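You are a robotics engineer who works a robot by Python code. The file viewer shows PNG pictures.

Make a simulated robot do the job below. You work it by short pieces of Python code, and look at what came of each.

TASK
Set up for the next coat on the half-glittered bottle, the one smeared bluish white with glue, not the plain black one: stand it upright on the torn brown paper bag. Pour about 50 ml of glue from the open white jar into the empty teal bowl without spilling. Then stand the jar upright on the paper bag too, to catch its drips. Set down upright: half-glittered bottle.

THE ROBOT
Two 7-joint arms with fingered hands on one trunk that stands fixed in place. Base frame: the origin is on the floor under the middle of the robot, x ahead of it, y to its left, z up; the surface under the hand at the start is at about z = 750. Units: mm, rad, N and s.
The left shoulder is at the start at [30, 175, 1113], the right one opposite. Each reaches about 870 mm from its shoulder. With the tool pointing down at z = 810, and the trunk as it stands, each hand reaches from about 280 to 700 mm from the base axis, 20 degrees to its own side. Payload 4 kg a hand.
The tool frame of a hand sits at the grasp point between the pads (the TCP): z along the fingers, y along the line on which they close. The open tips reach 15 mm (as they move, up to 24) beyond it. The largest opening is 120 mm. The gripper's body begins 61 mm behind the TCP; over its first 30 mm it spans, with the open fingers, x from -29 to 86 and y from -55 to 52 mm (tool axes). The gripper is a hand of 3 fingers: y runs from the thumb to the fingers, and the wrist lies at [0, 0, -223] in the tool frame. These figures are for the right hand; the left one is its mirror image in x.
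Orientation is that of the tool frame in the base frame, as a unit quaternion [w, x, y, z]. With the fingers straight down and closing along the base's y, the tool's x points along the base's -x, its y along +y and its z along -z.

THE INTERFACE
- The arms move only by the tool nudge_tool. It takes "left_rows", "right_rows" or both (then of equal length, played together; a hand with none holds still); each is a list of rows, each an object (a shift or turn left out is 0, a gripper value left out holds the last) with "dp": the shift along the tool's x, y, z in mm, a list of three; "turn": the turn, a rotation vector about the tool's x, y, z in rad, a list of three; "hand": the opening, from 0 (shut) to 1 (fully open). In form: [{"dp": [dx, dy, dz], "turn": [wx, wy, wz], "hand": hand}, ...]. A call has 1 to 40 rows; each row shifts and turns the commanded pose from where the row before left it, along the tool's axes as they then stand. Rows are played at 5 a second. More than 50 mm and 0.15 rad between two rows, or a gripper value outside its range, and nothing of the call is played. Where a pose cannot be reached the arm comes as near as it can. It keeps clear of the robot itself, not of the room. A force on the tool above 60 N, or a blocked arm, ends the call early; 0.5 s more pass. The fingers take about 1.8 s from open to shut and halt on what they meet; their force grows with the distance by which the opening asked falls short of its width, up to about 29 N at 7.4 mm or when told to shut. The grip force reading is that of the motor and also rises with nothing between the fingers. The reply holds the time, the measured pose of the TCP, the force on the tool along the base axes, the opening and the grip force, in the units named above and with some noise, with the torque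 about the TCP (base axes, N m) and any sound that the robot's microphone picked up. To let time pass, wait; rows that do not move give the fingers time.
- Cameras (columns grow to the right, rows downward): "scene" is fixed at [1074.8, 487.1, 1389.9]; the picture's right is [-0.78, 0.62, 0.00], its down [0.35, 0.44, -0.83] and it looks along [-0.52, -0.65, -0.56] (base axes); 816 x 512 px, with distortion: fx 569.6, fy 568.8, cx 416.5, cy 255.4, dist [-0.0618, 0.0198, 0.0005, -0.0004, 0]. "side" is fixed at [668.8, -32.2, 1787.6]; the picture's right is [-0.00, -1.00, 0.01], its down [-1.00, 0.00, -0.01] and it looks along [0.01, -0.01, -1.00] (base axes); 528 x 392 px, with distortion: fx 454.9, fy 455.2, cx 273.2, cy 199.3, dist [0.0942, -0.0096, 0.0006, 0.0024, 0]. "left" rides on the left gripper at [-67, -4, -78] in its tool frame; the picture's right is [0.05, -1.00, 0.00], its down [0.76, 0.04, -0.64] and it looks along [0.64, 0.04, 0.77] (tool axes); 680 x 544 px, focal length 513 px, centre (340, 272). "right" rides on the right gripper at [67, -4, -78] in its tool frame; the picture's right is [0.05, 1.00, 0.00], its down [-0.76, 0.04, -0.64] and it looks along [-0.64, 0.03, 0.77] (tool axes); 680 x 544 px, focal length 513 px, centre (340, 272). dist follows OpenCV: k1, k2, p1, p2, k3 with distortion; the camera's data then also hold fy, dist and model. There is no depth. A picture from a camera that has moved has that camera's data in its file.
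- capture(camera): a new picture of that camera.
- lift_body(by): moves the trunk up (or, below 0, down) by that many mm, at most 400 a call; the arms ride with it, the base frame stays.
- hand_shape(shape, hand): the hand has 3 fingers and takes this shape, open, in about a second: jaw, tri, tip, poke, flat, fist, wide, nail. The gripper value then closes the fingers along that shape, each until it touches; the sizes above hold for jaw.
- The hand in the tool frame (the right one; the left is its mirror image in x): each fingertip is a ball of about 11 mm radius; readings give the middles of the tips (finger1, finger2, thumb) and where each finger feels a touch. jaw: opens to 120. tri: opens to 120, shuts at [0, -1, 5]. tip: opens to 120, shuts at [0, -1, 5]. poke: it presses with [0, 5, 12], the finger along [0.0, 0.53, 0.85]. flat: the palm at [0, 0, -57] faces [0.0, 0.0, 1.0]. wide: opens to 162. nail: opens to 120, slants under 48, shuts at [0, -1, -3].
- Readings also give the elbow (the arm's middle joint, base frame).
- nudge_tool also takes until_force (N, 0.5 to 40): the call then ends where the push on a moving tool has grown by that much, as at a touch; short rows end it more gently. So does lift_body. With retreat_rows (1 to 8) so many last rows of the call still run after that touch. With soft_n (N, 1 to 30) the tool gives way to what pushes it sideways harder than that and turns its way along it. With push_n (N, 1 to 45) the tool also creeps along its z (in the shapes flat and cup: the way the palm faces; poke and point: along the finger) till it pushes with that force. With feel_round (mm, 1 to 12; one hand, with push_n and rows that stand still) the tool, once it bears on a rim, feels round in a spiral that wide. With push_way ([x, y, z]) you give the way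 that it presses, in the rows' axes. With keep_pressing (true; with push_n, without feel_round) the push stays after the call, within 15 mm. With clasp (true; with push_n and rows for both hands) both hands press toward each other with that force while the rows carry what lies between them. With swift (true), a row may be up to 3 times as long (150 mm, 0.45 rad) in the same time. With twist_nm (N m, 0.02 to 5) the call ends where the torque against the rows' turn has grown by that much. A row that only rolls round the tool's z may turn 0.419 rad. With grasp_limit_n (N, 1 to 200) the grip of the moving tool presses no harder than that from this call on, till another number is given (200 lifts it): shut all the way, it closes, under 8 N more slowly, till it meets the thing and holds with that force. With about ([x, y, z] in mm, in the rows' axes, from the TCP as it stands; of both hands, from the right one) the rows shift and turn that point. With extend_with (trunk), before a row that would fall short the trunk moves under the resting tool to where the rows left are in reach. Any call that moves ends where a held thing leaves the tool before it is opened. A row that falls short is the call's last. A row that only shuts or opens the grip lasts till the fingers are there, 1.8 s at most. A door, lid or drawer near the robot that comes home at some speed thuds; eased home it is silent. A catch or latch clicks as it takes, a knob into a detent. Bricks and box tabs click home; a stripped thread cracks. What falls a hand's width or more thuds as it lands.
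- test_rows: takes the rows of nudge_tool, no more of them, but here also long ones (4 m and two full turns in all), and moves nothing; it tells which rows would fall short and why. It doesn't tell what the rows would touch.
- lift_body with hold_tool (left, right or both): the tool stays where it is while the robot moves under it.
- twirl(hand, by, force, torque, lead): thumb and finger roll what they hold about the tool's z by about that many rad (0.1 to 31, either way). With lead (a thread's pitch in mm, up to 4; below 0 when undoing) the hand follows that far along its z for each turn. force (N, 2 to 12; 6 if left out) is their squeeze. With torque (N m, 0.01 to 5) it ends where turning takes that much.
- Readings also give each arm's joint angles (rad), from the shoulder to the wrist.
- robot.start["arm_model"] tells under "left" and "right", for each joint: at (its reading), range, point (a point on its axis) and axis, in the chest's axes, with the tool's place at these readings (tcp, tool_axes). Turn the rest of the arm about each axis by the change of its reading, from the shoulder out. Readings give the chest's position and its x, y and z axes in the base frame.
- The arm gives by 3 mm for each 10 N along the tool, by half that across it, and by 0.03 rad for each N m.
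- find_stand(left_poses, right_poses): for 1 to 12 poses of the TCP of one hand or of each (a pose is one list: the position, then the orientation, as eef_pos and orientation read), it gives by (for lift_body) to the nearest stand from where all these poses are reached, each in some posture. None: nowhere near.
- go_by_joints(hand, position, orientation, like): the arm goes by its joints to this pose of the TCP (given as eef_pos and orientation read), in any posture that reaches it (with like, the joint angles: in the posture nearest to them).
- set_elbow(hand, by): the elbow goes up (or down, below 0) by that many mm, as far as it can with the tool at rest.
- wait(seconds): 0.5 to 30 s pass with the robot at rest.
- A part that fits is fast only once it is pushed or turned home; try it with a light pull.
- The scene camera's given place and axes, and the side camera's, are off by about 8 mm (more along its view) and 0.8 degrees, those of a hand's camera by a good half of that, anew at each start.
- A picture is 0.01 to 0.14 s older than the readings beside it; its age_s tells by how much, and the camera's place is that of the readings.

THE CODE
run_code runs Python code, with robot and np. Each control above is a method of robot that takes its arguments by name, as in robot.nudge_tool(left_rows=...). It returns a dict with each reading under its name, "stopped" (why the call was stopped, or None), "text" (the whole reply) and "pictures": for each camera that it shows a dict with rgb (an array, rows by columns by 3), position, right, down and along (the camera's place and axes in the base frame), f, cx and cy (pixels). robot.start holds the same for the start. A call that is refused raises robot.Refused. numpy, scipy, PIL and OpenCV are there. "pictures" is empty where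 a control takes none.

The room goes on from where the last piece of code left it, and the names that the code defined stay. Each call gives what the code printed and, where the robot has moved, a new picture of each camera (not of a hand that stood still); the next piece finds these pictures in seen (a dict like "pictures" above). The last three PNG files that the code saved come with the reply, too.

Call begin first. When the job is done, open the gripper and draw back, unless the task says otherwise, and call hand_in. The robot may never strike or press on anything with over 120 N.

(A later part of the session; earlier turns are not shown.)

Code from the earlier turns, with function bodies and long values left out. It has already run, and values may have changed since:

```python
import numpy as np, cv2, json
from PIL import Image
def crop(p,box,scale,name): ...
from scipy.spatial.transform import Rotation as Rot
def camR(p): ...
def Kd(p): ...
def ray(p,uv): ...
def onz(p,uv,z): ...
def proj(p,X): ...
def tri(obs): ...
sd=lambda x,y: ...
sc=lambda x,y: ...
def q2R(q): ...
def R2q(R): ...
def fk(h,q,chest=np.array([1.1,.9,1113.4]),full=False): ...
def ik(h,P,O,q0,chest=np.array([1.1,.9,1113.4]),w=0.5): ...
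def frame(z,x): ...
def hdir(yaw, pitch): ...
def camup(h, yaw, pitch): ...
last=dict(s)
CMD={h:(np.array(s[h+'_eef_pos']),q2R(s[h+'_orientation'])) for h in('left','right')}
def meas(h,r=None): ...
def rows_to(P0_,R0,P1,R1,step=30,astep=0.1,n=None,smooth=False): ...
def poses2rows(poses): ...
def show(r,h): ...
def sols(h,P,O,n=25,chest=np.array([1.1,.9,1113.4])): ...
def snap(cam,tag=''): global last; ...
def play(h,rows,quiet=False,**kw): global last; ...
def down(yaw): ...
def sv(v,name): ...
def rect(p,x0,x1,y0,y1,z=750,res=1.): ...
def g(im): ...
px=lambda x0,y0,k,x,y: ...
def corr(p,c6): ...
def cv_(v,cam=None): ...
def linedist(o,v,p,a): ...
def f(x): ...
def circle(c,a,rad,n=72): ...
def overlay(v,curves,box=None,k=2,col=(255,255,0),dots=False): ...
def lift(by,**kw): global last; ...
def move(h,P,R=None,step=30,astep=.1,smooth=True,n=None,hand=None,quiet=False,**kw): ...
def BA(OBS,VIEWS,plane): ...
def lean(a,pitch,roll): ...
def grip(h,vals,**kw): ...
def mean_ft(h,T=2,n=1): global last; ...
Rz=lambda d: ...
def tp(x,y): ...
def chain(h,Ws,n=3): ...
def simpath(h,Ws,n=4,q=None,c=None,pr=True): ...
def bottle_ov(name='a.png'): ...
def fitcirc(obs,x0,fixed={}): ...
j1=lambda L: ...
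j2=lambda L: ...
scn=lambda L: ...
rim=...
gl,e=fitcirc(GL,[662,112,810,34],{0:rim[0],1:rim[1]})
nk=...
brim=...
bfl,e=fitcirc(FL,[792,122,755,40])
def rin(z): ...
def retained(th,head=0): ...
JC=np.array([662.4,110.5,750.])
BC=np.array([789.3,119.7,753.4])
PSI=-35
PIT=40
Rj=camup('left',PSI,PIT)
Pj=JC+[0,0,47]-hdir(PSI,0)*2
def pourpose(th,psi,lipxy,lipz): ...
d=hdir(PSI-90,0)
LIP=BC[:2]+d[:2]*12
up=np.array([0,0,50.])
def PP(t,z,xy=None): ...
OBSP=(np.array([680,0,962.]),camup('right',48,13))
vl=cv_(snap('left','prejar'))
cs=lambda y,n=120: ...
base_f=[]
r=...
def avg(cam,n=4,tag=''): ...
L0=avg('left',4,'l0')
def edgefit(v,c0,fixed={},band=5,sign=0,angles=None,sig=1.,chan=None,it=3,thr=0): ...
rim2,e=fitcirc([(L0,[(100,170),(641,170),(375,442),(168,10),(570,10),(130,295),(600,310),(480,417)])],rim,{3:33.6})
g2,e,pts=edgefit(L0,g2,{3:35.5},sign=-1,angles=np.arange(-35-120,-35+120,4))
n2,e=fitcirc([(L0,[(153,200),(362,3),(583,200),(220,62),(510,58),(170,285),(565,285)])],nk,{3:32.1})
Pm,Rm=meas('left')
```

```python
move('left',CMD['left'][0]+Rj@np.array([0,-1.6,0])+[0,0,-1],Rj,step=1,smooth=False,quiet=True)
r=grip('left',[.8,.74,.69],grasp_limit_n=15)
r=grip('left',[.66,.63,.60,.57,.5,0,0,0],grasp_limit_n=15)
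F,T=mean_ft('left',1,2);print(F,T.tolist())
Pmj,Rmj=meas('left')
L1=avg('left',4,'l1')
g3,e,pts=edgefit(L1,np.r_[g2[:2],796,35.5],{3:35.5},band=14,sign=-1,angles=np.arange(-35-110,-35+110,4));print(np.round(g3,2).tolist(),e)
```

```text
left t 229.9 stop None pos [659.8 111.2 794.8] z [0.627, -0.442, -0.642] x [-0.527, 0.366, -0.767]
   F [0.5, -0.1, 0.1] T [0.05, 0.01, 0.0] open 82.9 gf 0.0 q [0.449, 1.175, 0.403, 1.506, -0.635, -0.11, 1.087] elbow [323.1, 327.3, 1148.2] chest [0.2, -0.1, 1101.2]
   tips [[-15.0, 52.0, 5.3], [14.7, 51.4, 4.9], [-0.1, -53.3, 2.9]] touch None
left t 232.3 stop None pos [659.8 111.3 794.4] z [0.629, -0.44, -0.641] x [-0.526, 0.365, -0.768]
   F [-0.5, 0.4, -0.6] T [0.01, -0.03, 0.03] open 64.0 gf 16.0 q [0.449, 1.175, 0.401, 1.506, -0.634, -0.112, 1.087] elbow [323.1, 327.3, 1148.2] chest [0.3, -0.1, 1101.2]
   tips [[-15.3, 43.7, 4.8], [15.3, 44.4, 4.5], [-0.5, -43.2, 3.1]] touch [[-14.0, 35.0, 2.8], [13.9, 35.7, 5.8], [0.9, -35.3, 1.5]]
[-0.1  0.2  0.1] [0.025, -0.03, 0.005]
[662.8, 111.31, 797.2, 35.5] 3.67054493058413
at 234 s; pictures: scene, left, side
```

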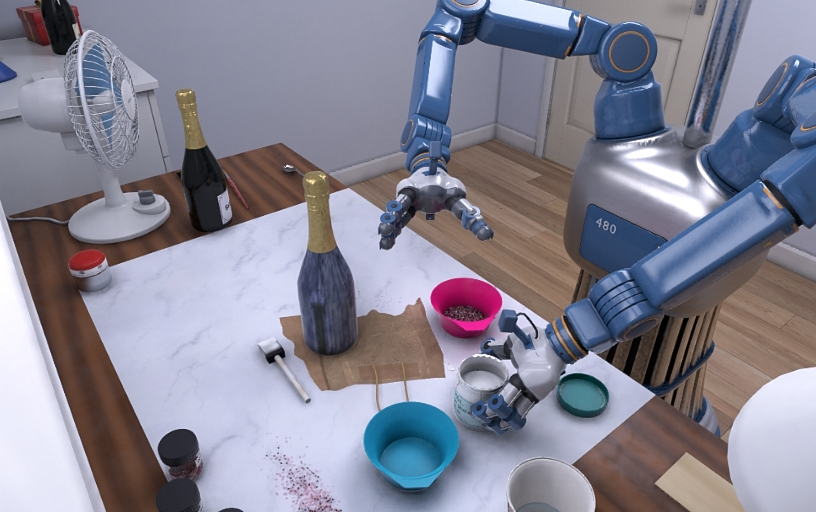

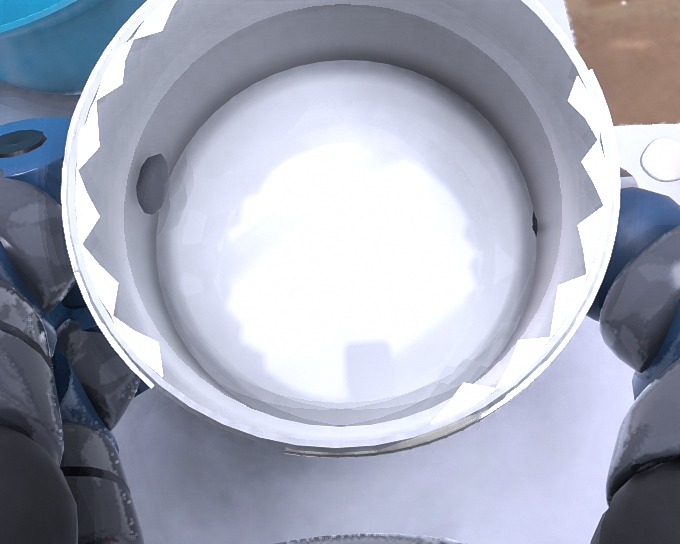

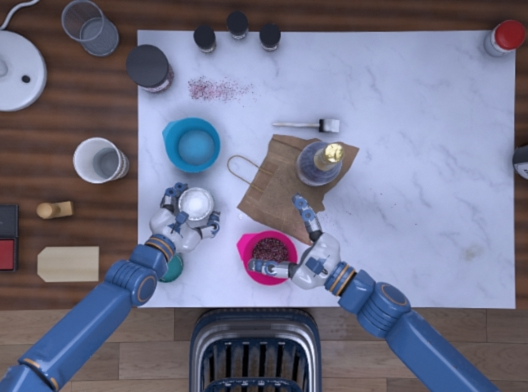

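```python
JC2=np.array([662.6,110.6,750.])
jb_t=Rmj.T@(JC2-Pmj);ja_t=Rmj.T@np.array([0,0,1.]);print(jb_t,ja_t.tolist())
PJ0=CMD['left'][0].copy()
move('left',PJ0+[0,0,12],Rj,step=2)
WP=(PJ0+[0,0,75],Rj)
move('left',*WP,step=8)
robot.wait(seconds=2)
W0=[]
for i in range(3):
    F,T=mean_ft('left',20);W0.append(F);print(F.tolist(),T.tolist())
L2=avg('left',6,'l2');PL2=meas('left')
sv(L2,'a.png')
```

```text
[32.5  1.1 30.5] [-0.7678435115458458, -0.0022170264832617192, -0.6406336133629872]
left t 236.6 stop None pos [658.8 111.7 807.7] z [0.627, -0.441, -0.642] x [-0.529, 0.365, -0.767]
   F [0.5, 0.3, -2.5] T [0.01, 0.0, 0.0] open 64.0 gf 15.6 q [0.442, 1.141, 0.401, 1.531, -0.618, -0.106, 1.091] elbow [320.8, 327.5, 1160.3] chest [0.4, 0.0, 1101.2]
   err [-1.   1.4  0.7] [-0.25, 0.12, 0.08] touch [[-14.3, 34.3, 2.6], [15.3, 35.6, 6.3], [1.2, -34.8, 2.7]]
left t 239.7 stop None pos [658.5 111.7 872. ] z [0.628, -0.443, -0.64] x [-0.526, 0.366, -0.768]
   F [-0.4, -0.4, -2.0] T [-0.01, -0.01, 0.02] open 64.0 gf 15.1 q [0.417, 0.997, 0.424, 1.6, -0.564, -0.042, 1.112] elbow [306.0, 328.0, 1206.0] chest [0.4, 0.0, 1101.2]
   err [-1.3  1.4  2. ] [-0.25, -0.04, -0.03] touch [[-14.2, 34.6, 2.7], [15.0, 35.8, 5.6], [0.4, -34.8, 2.3]]
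[0.04, 0.03, -2.14] [0.0, 0.0, -0.02]
[-0.03, 0.03, -2.16] [-0.02, -0.03, 0.01]
[-0.01, 0.01, -2.17] [0.04, 0.01, 0.02]
at 302 s; pictures: scene, left, side, a.png
```

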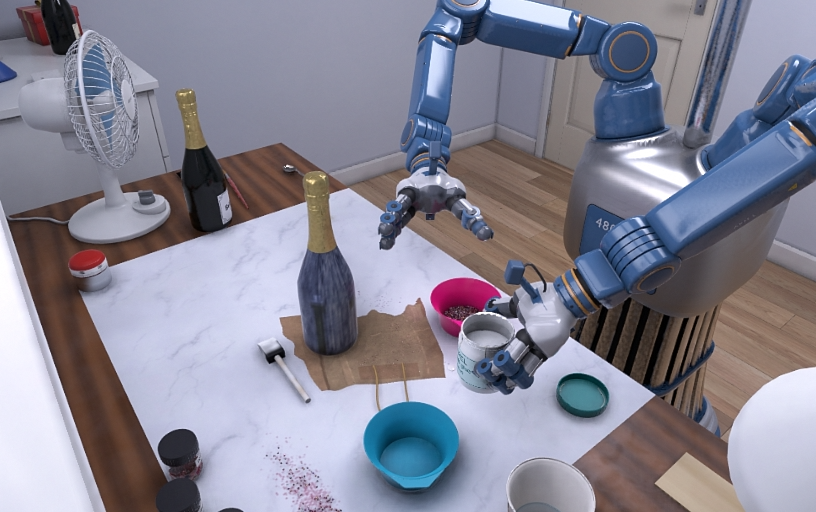

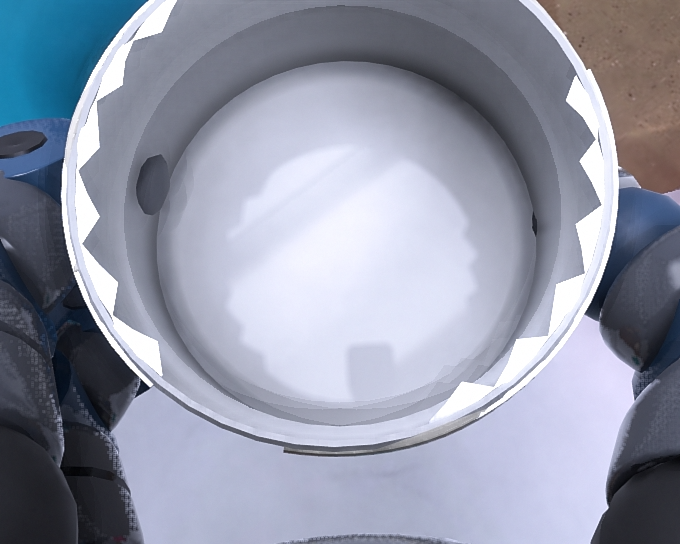

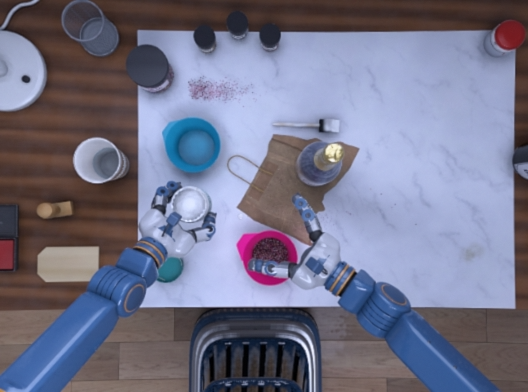

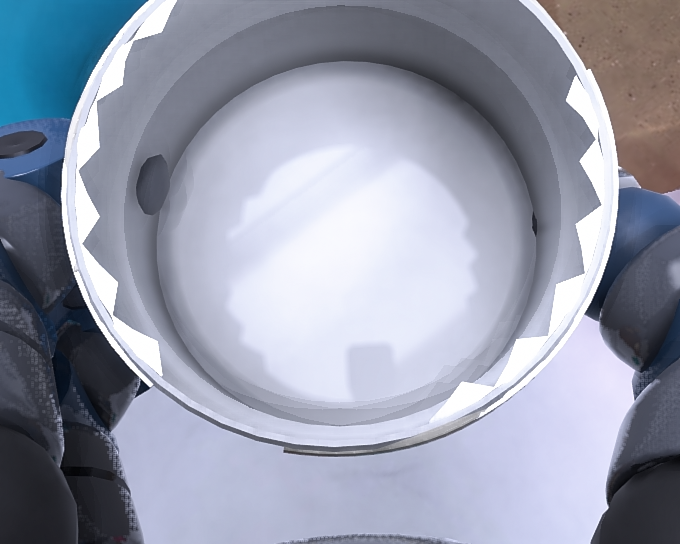

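```python
def jar_state():
    Pm,Rm=meas('left');a=Rm@ja_t;b=Pm+Rm@jb_t;th=np.degrees(np.arccos(a[2]))
    dn=np.array([0,0,-1.]);dn=dn-a*(dn@a);dn/=np.linalg.norm(dn)
    return th,b+a*82.3+dn*33,b+dn*36,b,a
def jprint():
    th,lip,bot,b,a=jar_state();print(f't {last["time"]} tilt {th:.1f} lip',lip,'low edge',bot,'F',last['left_contact_force'],'q',last['left_joint angles'])
move('left',*PP(20,900,BC[:2]+d[:2]*40),step=10,astep=.04,quiet=True);jprint()
move('left',*PP(33,888,LIP),step=8,astep=.03,quiet=True);jprint()
move('left',*PP(40,880,LIP),step=8,astep=.02,quiet=True);jprint()
move('right',*OBSP,step=20)
def jarcurves():
    th,lip,bot,b,a=jar_state();return [circle(b+a*82.3,a,33.6,90),circle(b+a*4,a,36,90),cs(brim),cs(bfl)]
v=cv_(snap('right'));Image.fromarray(overlay(v,jarcurves(),(160,0,520,330),3,dots=True)).save('a.png')
v=cv_(snap('scene'));Image.fromarray(overlay(v,jarcurves(),(330,310,530,510),5,dots=True)).save('b.png')
```

```text
t 306.1 tilt 19.6 lip [765.6  88.2 901.5] low edge [779.8 108.6 822.9] F [-0.2, 1.1, -2.1] q [0.192, 1.241, 0.272, 0.998, -0.602, 0.091, 0.997]
t 308.7 tilt 32.8 lip [781.2 112.7 889.8] low edge [805.6 147.  819. ] F [-0.3, -0.4, -1.8] q [0.073, 1.264, -0.019, 0.963, -0.569, -0.077, 1.023]
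t 310.9 tilt 39.8 lip [781.  112.2 881.9] low edge [809.8 153.6 816.8] F [-0.7, -0.1, -2.2] q [-0.093, 1.297, -0.349, 1.005, -0.473, -0.223, 1.134]
right t 313.2 stop None pos [678.4  -0.6 962.9] z [0.65, 0.727, -0.223] x [0.149, 0.165, 0.975]
   F [-0.2, 0.1, 0.4] T [-0.01, 0.02, -0.01] open 119.0 gf 0.1 q [0.635, 1.314, 0.97, 1.536, 1.665, 0.093, -1.607] elbow [313.4, -360.5, 1108.8] chest [1.1, 0.6, 1104.4]
   err [-1.6 -0.6  0.9] [0.14, -0.04, 0.2] touch None
at 313 s; pictures: scene, right, left, side, a.png, b.png
```

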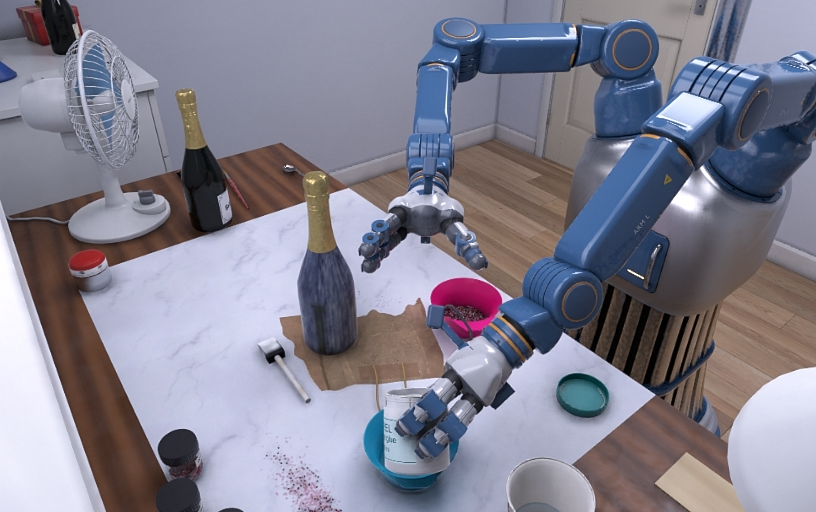

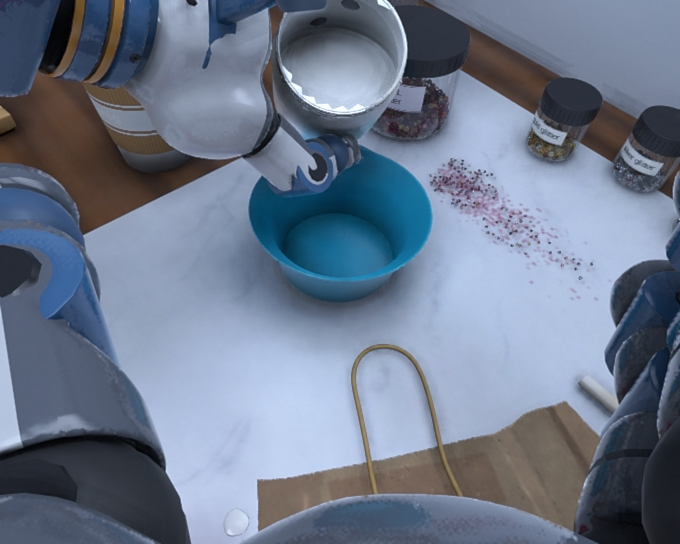

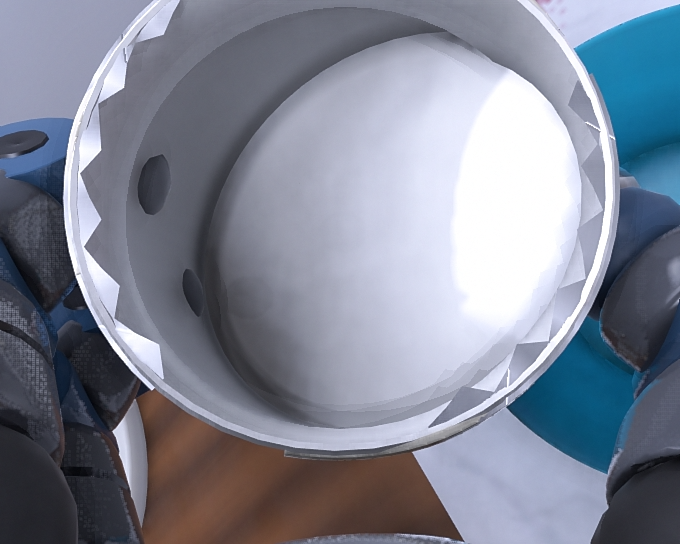

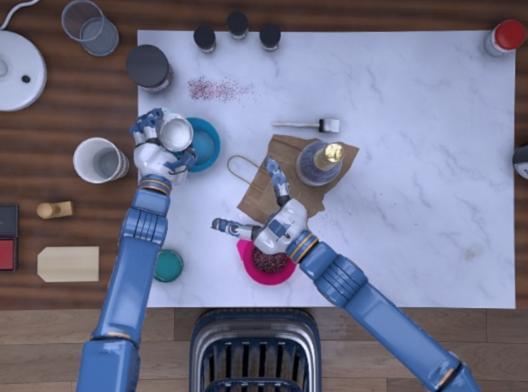

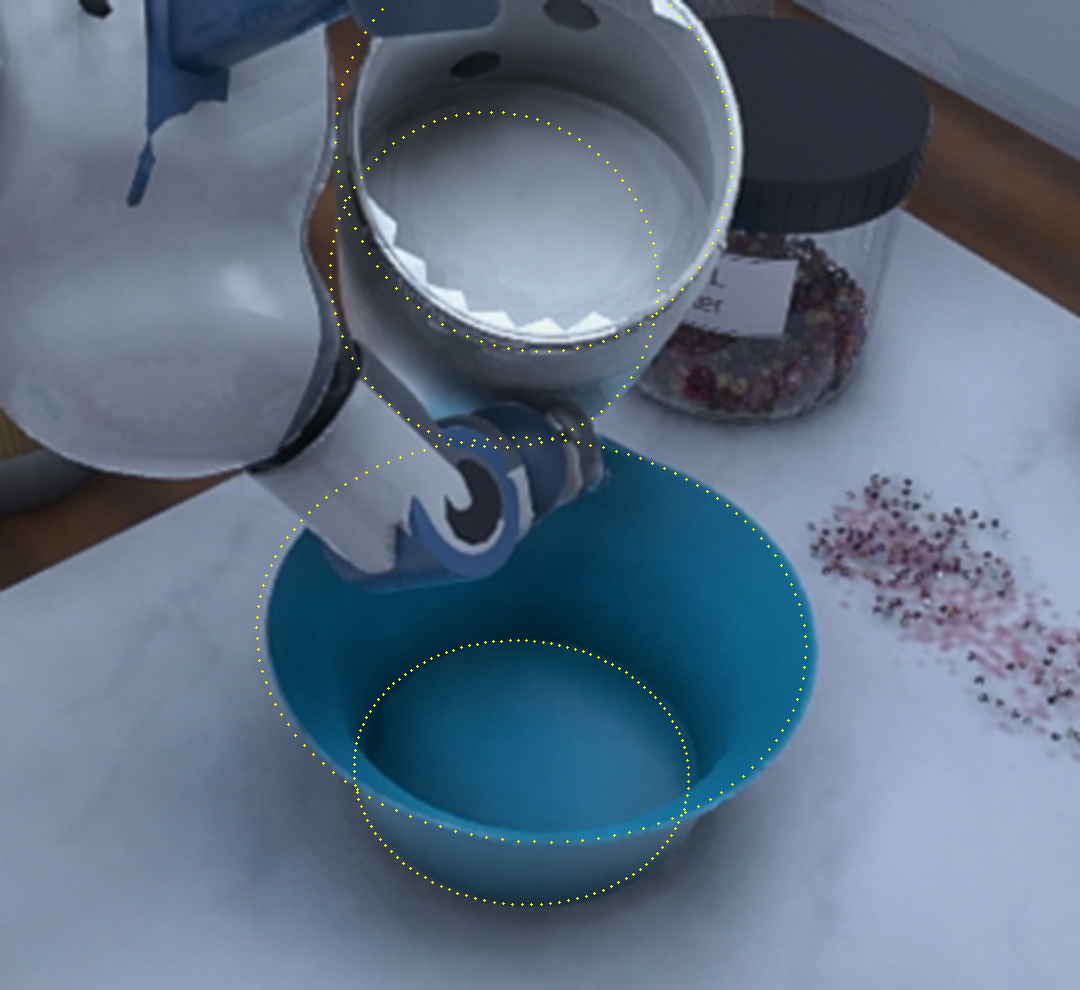

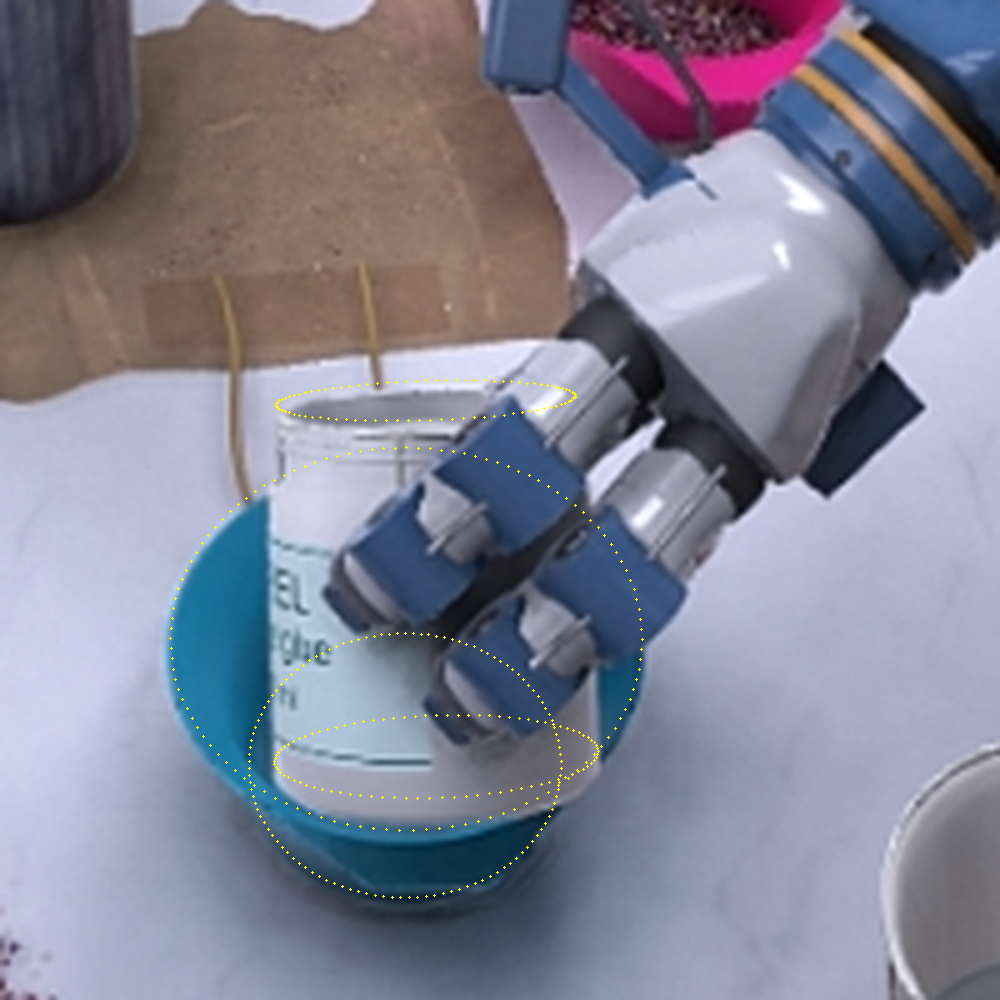

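```python
def pourpose2(th,psi,sh,k,lipz):
    dd=hdir(psi-90+sh,0);R0=camup('left',psi,PIT)
    a0=R0@ja_t;R0=Rot.from_rotvec(np.cross(a0,[0,0,1])).as_matrix()@R0
    lip_t=jb_t+ja_t*82.3+R0.T@dd*33
    R=Rot.from_rotvec(np.cross([0,0,1],dd)*np.radians(th)).as_matrix()@R0
    lip=np.r_[BC[:2]+dd[:2]*k,lipz]
    return lip-R@lip_t,R,lip
thumb=[((0,-43,3),11),((0,-48,-4),12),((0,-53,-12),13),((0,-57,-20),14),((0,-60,-28),15),((0,-48,-45),15),((0,-36,-61),15)]
for sh in(0,20,30,40):
    out=[]
    for th,z in((46,875),(52,869),(60,863)):
        P,R,lip=pourpose2(th,PSI,sh,10,z)
        cl=min(np.linalg.norm((P+R@np.array(c))[:2]-lip[:2])-r_ for c,r_ in thumb)
        low=min((P+R@np.array(c))[2]-r_ for c,r_ in thumb)
        out.append((th,round(cl),round(low),(P-223*R[:,2]).round().tolist(),round(np.linalg.norm(P-223*R[:,2]-[30,175,1104]))))
    print(sh,out)
SH=32
Ws=[pourpose2(t,PSI,SH,10,z)[:2] for t,z in[(30,892),(40,881),(46,875),(52,869),(60,863),(66,860)]]
simpath('left',Ws,n=5)
print(robot.test_rows(left_rows=chain('left',Ws))['text'])
```

```text
0 [(46, 1, 826, [611.0, 168.0, 971.0], 596), (52, 3, 820, [605.0, 160.0, 959.0], 593), (60, 6, 814, [598.0, 150.0, 944.0], 591)]
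20 [(46, 16, 831, [626.0, 141.0, 1014.0], 603), (52, 18, 827, [622.0, 127.0, 1006.0], 602), (60, 21, 823, [617.0, 109.0, 995.0], 601)]
30 [(46, 23, 833, [639.0, 130.0, 1034.0], 614), (52, 25, 830, [637.0, 114.0, 1028.0], 615), (60, 28, 828, [635.0, 92.0, 1019.0], 617)]
40 [(46, 29, 836, [655.0, 123.0, 1052.0], 629), (52, 31, 833, [657.0, 104.0, 1047.0], 633), (60, 33, 832, [659.0, 79.0, 1040.0], 639)]
[0.02, 1.27, -0.03, 0.81, -0.46, 0.37, 0.99] 0.0 elbow [ 359.4  203.6 1161.3] wrist [ 644.4  172.7 1045. ]
[-0.1, 1.3, -0.24, 0.81, -0.53, 0.36, 1.12] 0.0 elbow [ 360.1  170.7 1163.9] wrist [ 642.9  145.3 1041.3]
[-0.17, 1.34, -0.35, 0.81, -0.57, 0.38, 1.19] 0.0 elbow [ 359.6  150.8 1161.5] wrist [ 642.1  128.5 1037.3]
[-0.22, 1.38, -0.46, 0.79, -0.61, 0.4, 1.26] 0.0 elbow [ 358.6  131.9 1155.8] wrist [ 641.2  111.5 1031.6]
[-0.29, 1.44, -0.58, 0.76, -0.66, 0.45, 1.33] 0.0 elbow [ 356.4  109.6 1144.9] wrist [ 640.    88.9 1023.2]
[-0.32, 1.48, -0.65, 0.73, -0.69, 0.49, 1.37] 0.0 elbow [ 354.4   95.7 1134.8] wrist [ 639.1   72.4 1016.3]
every row is in reach
left fingertips at the last pose, as now bent (base frame): [[823.0, 163.0, 907.0], [808.0, 190.0, 908.0], [766.0, 147.0, 841.0]]
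at 313 s; pictures: scene, side
```

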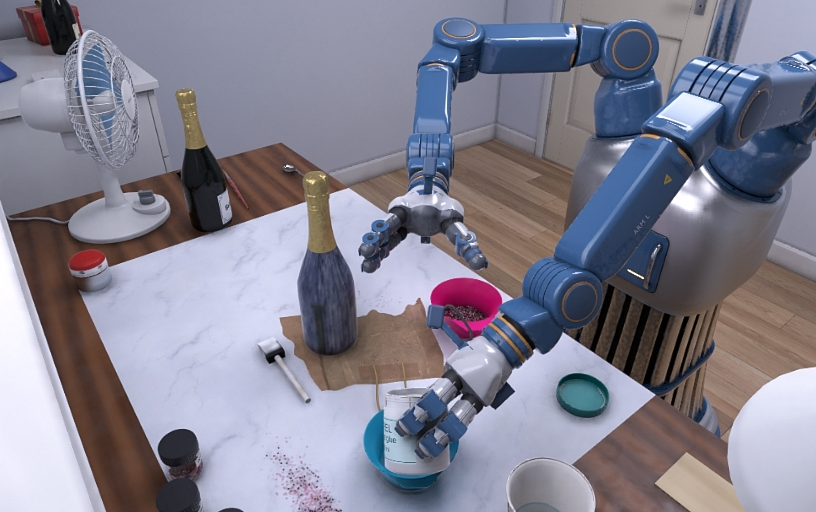

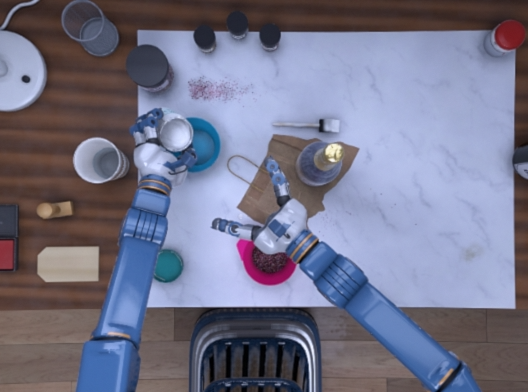

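```python
OBSP=(np.array([660,-30,957.]),camup('right',49,11))
move('right',*OBSP,step=15)
lipz=lambda t:float(np.interp(t,[0,20,30,40,46,52,60,70],[905,898,891,880,874,868,861,856]))
def PQ(t): return pourpose2(t,PSI,SH,10,lipz(t))[:2]
move('left',*PP(30,893,LIP),step=8,astep=.03,quiet=True);jprint()
move('left',*PQ(30),step=8,astep=.03,quiet=True);jprint()
move('left',*PQ(42),step=8,astep=.02,quiet=True);jprint()
robot.wait(seconds=1)
B1=avg('right',6,'b1')
Image.fromarray(overlay(B1,jarcurves(),(190,0,490,300),3.5,dots=True)).save('a.png')
```

```text
right t 314.9 stop None pos [658.6 -30.9 957. ] z [0.642, 0.743, -0.19] x [0.128, 0.14, 0.982]
   F [-0.3, -0.8, -0.2] T [0.02, -0.03, -0.02] open 119.0 gf 0.0 q [0.684, 1.246, 0.869, 1.597, 1.482, 0.246, -1.4] elbow [294.3, -377.0, 1124.4] chest [0.2, 0.2, 1109.1]
   err [-1.4 -0.9  0. ] [0.22, 0.17, 0.1] touch None
t 317.3 tilt 29.7 lip [781.2 114.2 895. ] low edge [803.1 145.4 822. ] F [1.0, 0.2, -2.7] q [0.131, 1.281, 0.094, 0.93, -0.696, -0.016, 1.087]
t 320.7 tilt 29.9 lip [786.7 111.7 893.6] low edge [789.  150.  820.7] F [0.0, 0.1, -1.1] q [0.068, 1.271, 0.086, 0.822, -0.648, 0.38, 1.08]
t 324.4 tilt 41.9 lip [788.  111.3 880.1] low edge [790.4 163.9 816.7] F [1.0, -0.3, -2.7] q [-0.077, 1.304, -0.162, 0.819, -0.737, 0.389, 1.244]
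at 325 s; pictures: scene, right, left, side, a.png
```

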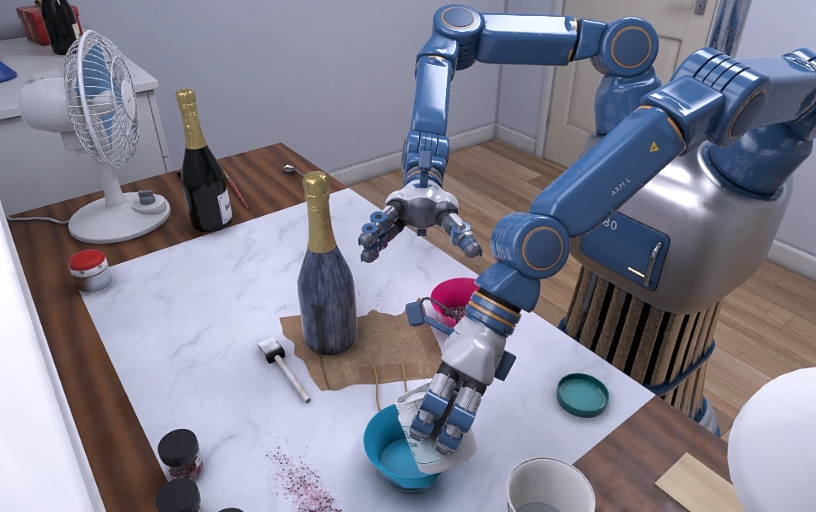

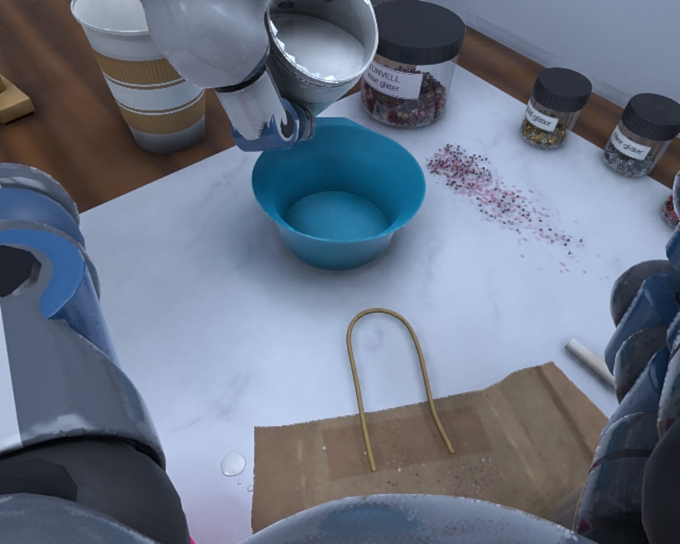

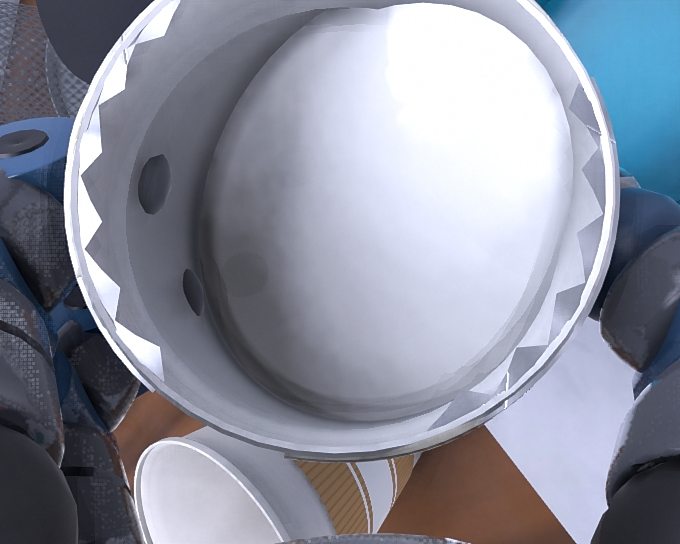

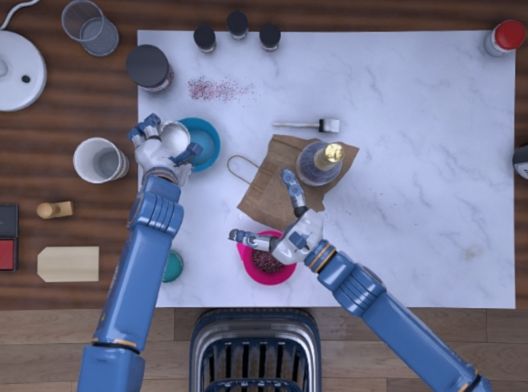

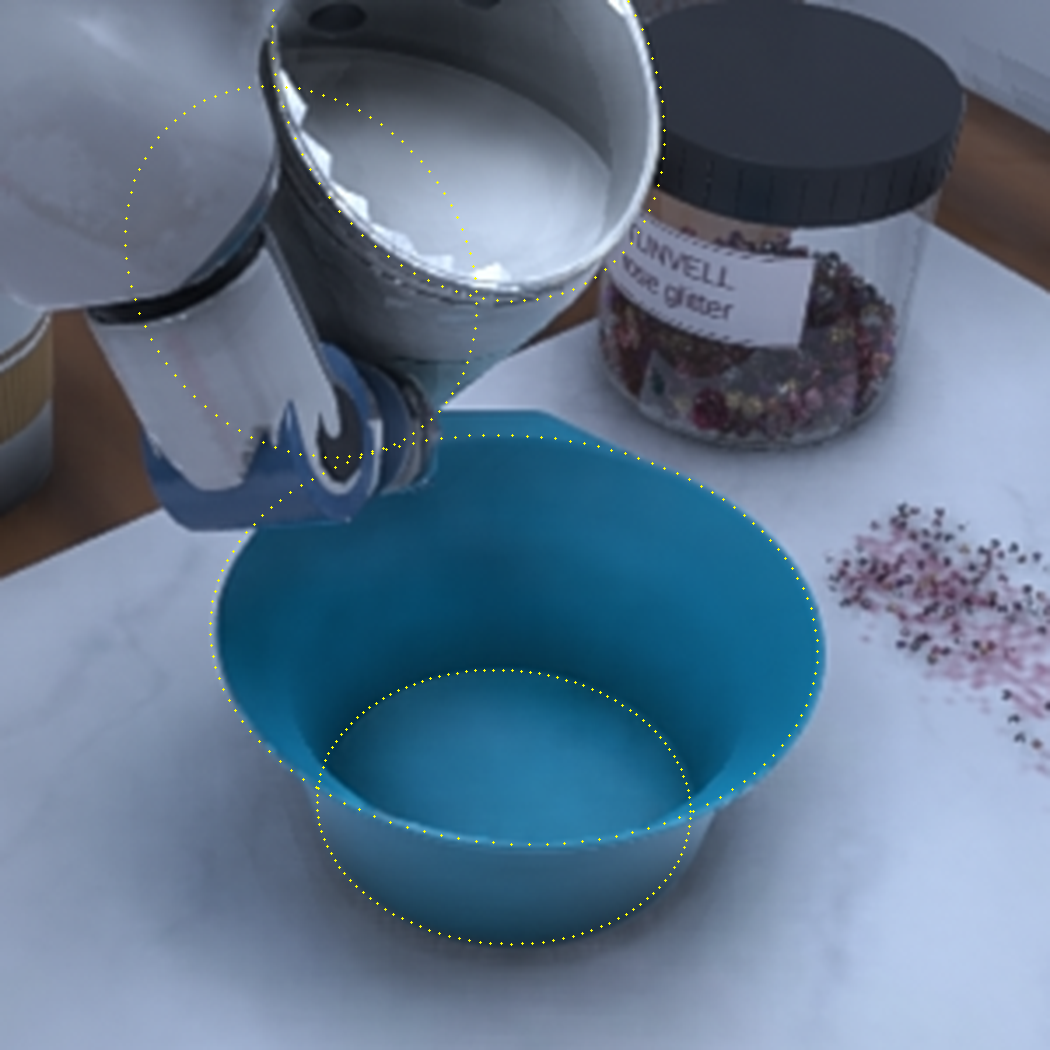

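```python
def tilt(t0,t1,rate=4.):
    n=max(1,int(np.ceil(abs(t1-t0)/(rate*.2))))
    poses=[CMD['left']]+[PQ(t) for t in np.linspace(t0,t1,n+1)[1:]]
    r=play('left',poses2rows(poses),quiet=True);CMD['left']=poses[-1];jprint();return r
BOX=(240,30,440,280)
def strip(vs_,name,k=2.2,box=BOX,cols=4):
    ims=[np.array(Image.fromarray(v['rgb']).crop(box).resize((int((box[2]-box[0])*k),int((box[3]-box[1])*k)),Image.LANCZOS)) for v in vs_]
    while len(ims)%cols: ims.append(ims[0]*0)
    Image.fromarray(np.vstack([np.hstack(ims[i:i+cols]) for i in range(0,len(ims),cols)])).save(name)
fr=[]
tilt(42,48);fr.append(snap('right'))
tilt(48,53);fr.append(snap('right'))
for i in range(2):
    F,T=mean_ft('left',1.5);print(last['time'],F.tolist());fr.append(snap('right'))
strip(fr,'a.png')
```

```text
t 327.3 tilt 47.9 lip [788.7 111.8 874.8] low edge [791.9 170.8 817.4] F [-0.5, -0.4, -2.3] q [-0.14, 1.332, -0.276, 0.813, -0.782, 0.398, 1.319]
t 328.9 tilt 52.7 lip [789.  111.8 868.8] low edge [792.1 175.4 816.5] F [0.6, -0.1, -2.6] q [-0.183, 1.367, -0.347, 0.789, -0.812, 0.431, 1.36]
331.3 [-0.04, -0.22, -2.18]
333.8 [-0.14, 0.03, -1.92]
at 335 s; pictures: scene, left, side, a.png
```

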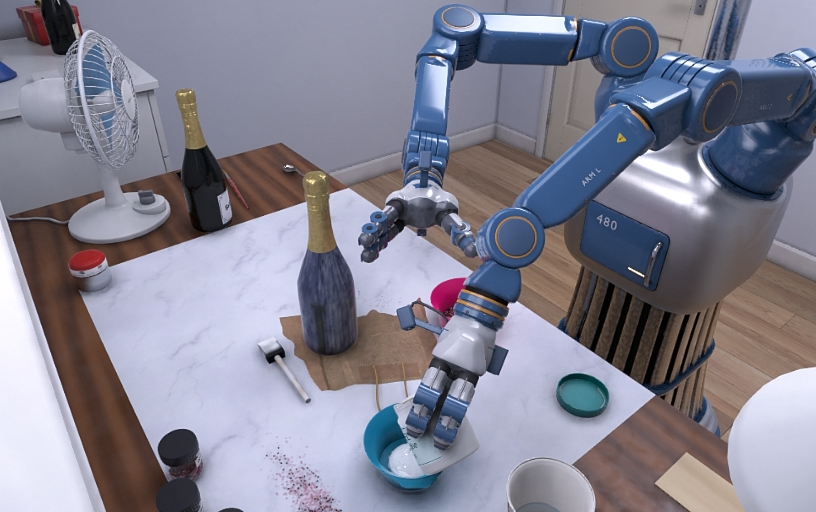

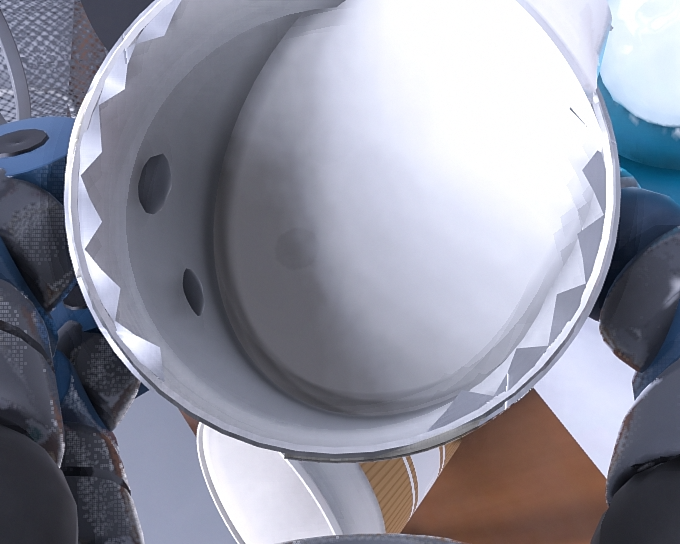

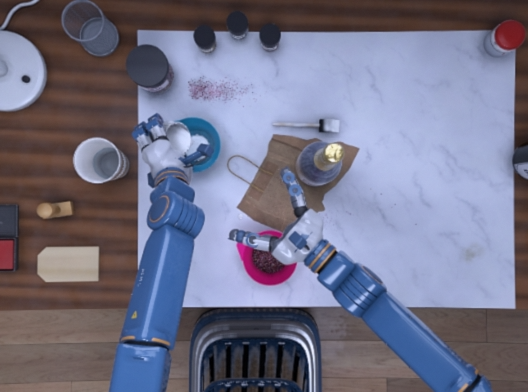

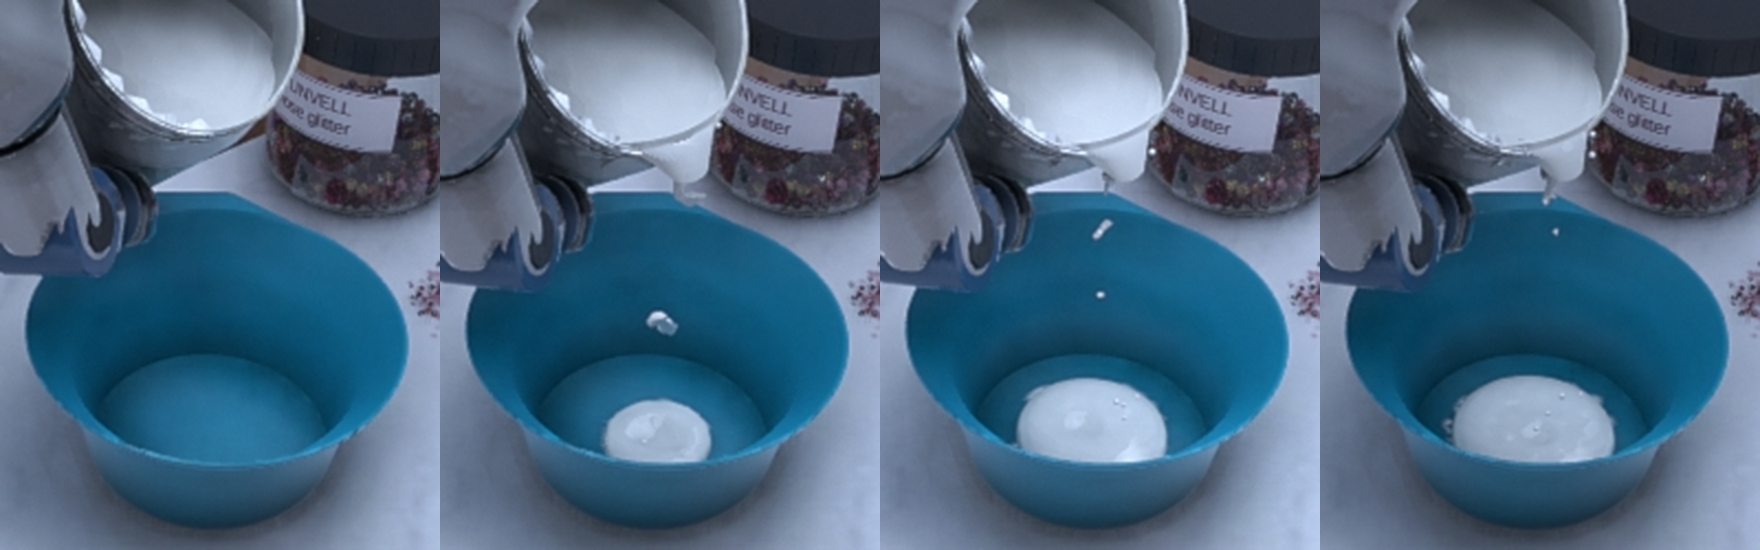

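```python
fr=[]
tilt(53,56.5,3);fr.append(snap('right'))
for T_ in (2,3,8):
    F,T=mean_ft('left',T_);print(last['time'],F.tolist());fr.append(snap('right'))
strip(fr,'a.png')
```

```text
t 339.9 tilt 56.4 lip [788.  111.6 866.3] low edge [791.8 178.4 818.2] F [-0.1, 0.0, -2.6] q [-0.216, 1.391, -0.41, 0.784, -0.84, 0.442, 1.405]
342.9 [-0.08, -0.06, -1.93]
346.9 [-0.11, 0.11, -1.74]
355.8 [-0.13, -0.09, -1.93]
at 357 s; pictures: scene, side, a.png
```

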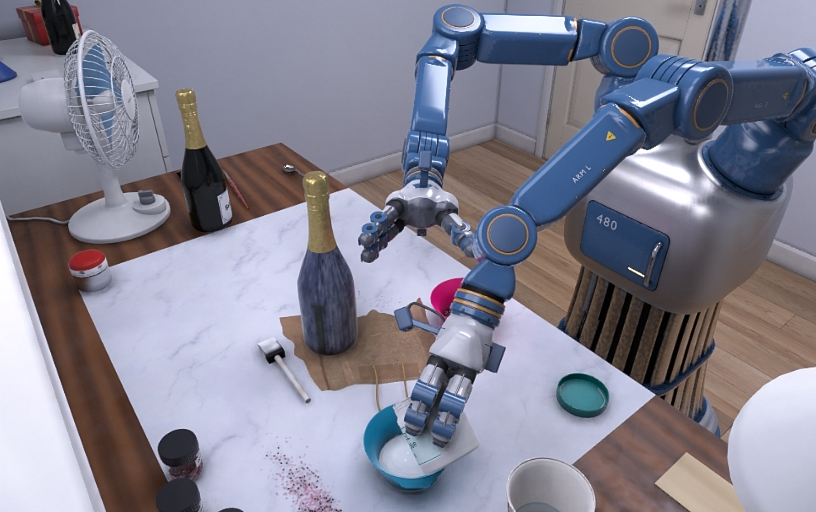

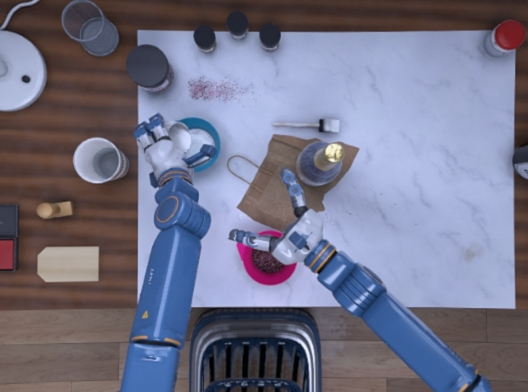

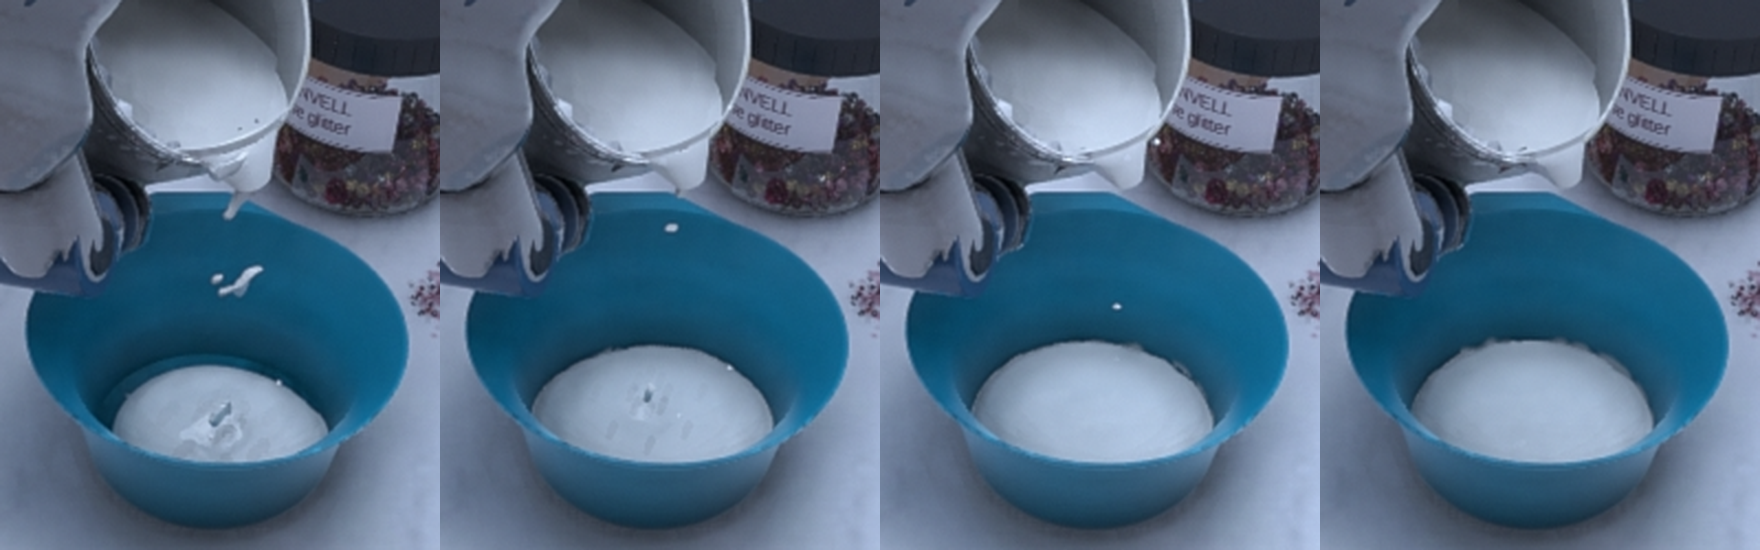

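```python
W1_=[]
for i in range(2):
    F,T=mean_ft('left',25);W1_.append(F);print(last['time'],F.tolist())
w0=-np.mean(W0,0)[2];w1=-np.mean(W1_,0)[2];print('grams out',(w0-w1)/9.81*1000)
B2=avg('right',4,'b2')
far=np.arange(50-70,50+71,4)
fl1,e,_=edgefit(B1,bfl,{2:bfl[2],3:bfl[3]},band=4,angles=far,chan=(0,.5,.5));print('floor',fl1.round(2).tolist(),e)
# same camera pose as B1 (the right arm has not moved)
B2s=dict(B1);B2s['rgb']=B2['rgb'];print('cam shift',B2['position']-B1['position'])
lv,e,pts=edgefit(B2s,[fl1[0],fl1[1],759,41.5],{0:fl1[0],1:fl1[1]},band=5,sign=-1,angles=np.arange(50-100,50+101,4),chan=(1,0,0));print('level',lv.round(2).tolist(),e)
hh=lv[2]-fl1[2];print('depth',hh,'ml',np.pi*hh*(lv[3]**2+lv[3]*fl1[3]+fl1[3]**2)/3/1000)
Image.fromarray(np.hstack([overlay(B1,[cs(fl1),cs(lv)],(260,150,420,270),5,dots=True,col=(255,0,0)),overlay(B2s,[cs(fl1),cs(lv)],(260,150,420,270),5,dots=True,col=(255,0,0))])).save('a.png')
sv(snap('left'),'b.png')
```

```text
385.4 [0.04, 0.0, -1.82]
410.8 [0.04, -0.03, -1.8]
grams out 35.33809038396194
floor [790.55, 119.54, 753.38, 40.45] 0.6969133458934405
cam shift [ 0. -0. -0.]
level [790.55, 119.54, 760.52, 40.62] 1.0300776011465362
depth 7.136978840164602 ml 36.83659281134267
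at 414 s; pictures: scene, side, a.png, b.png
```

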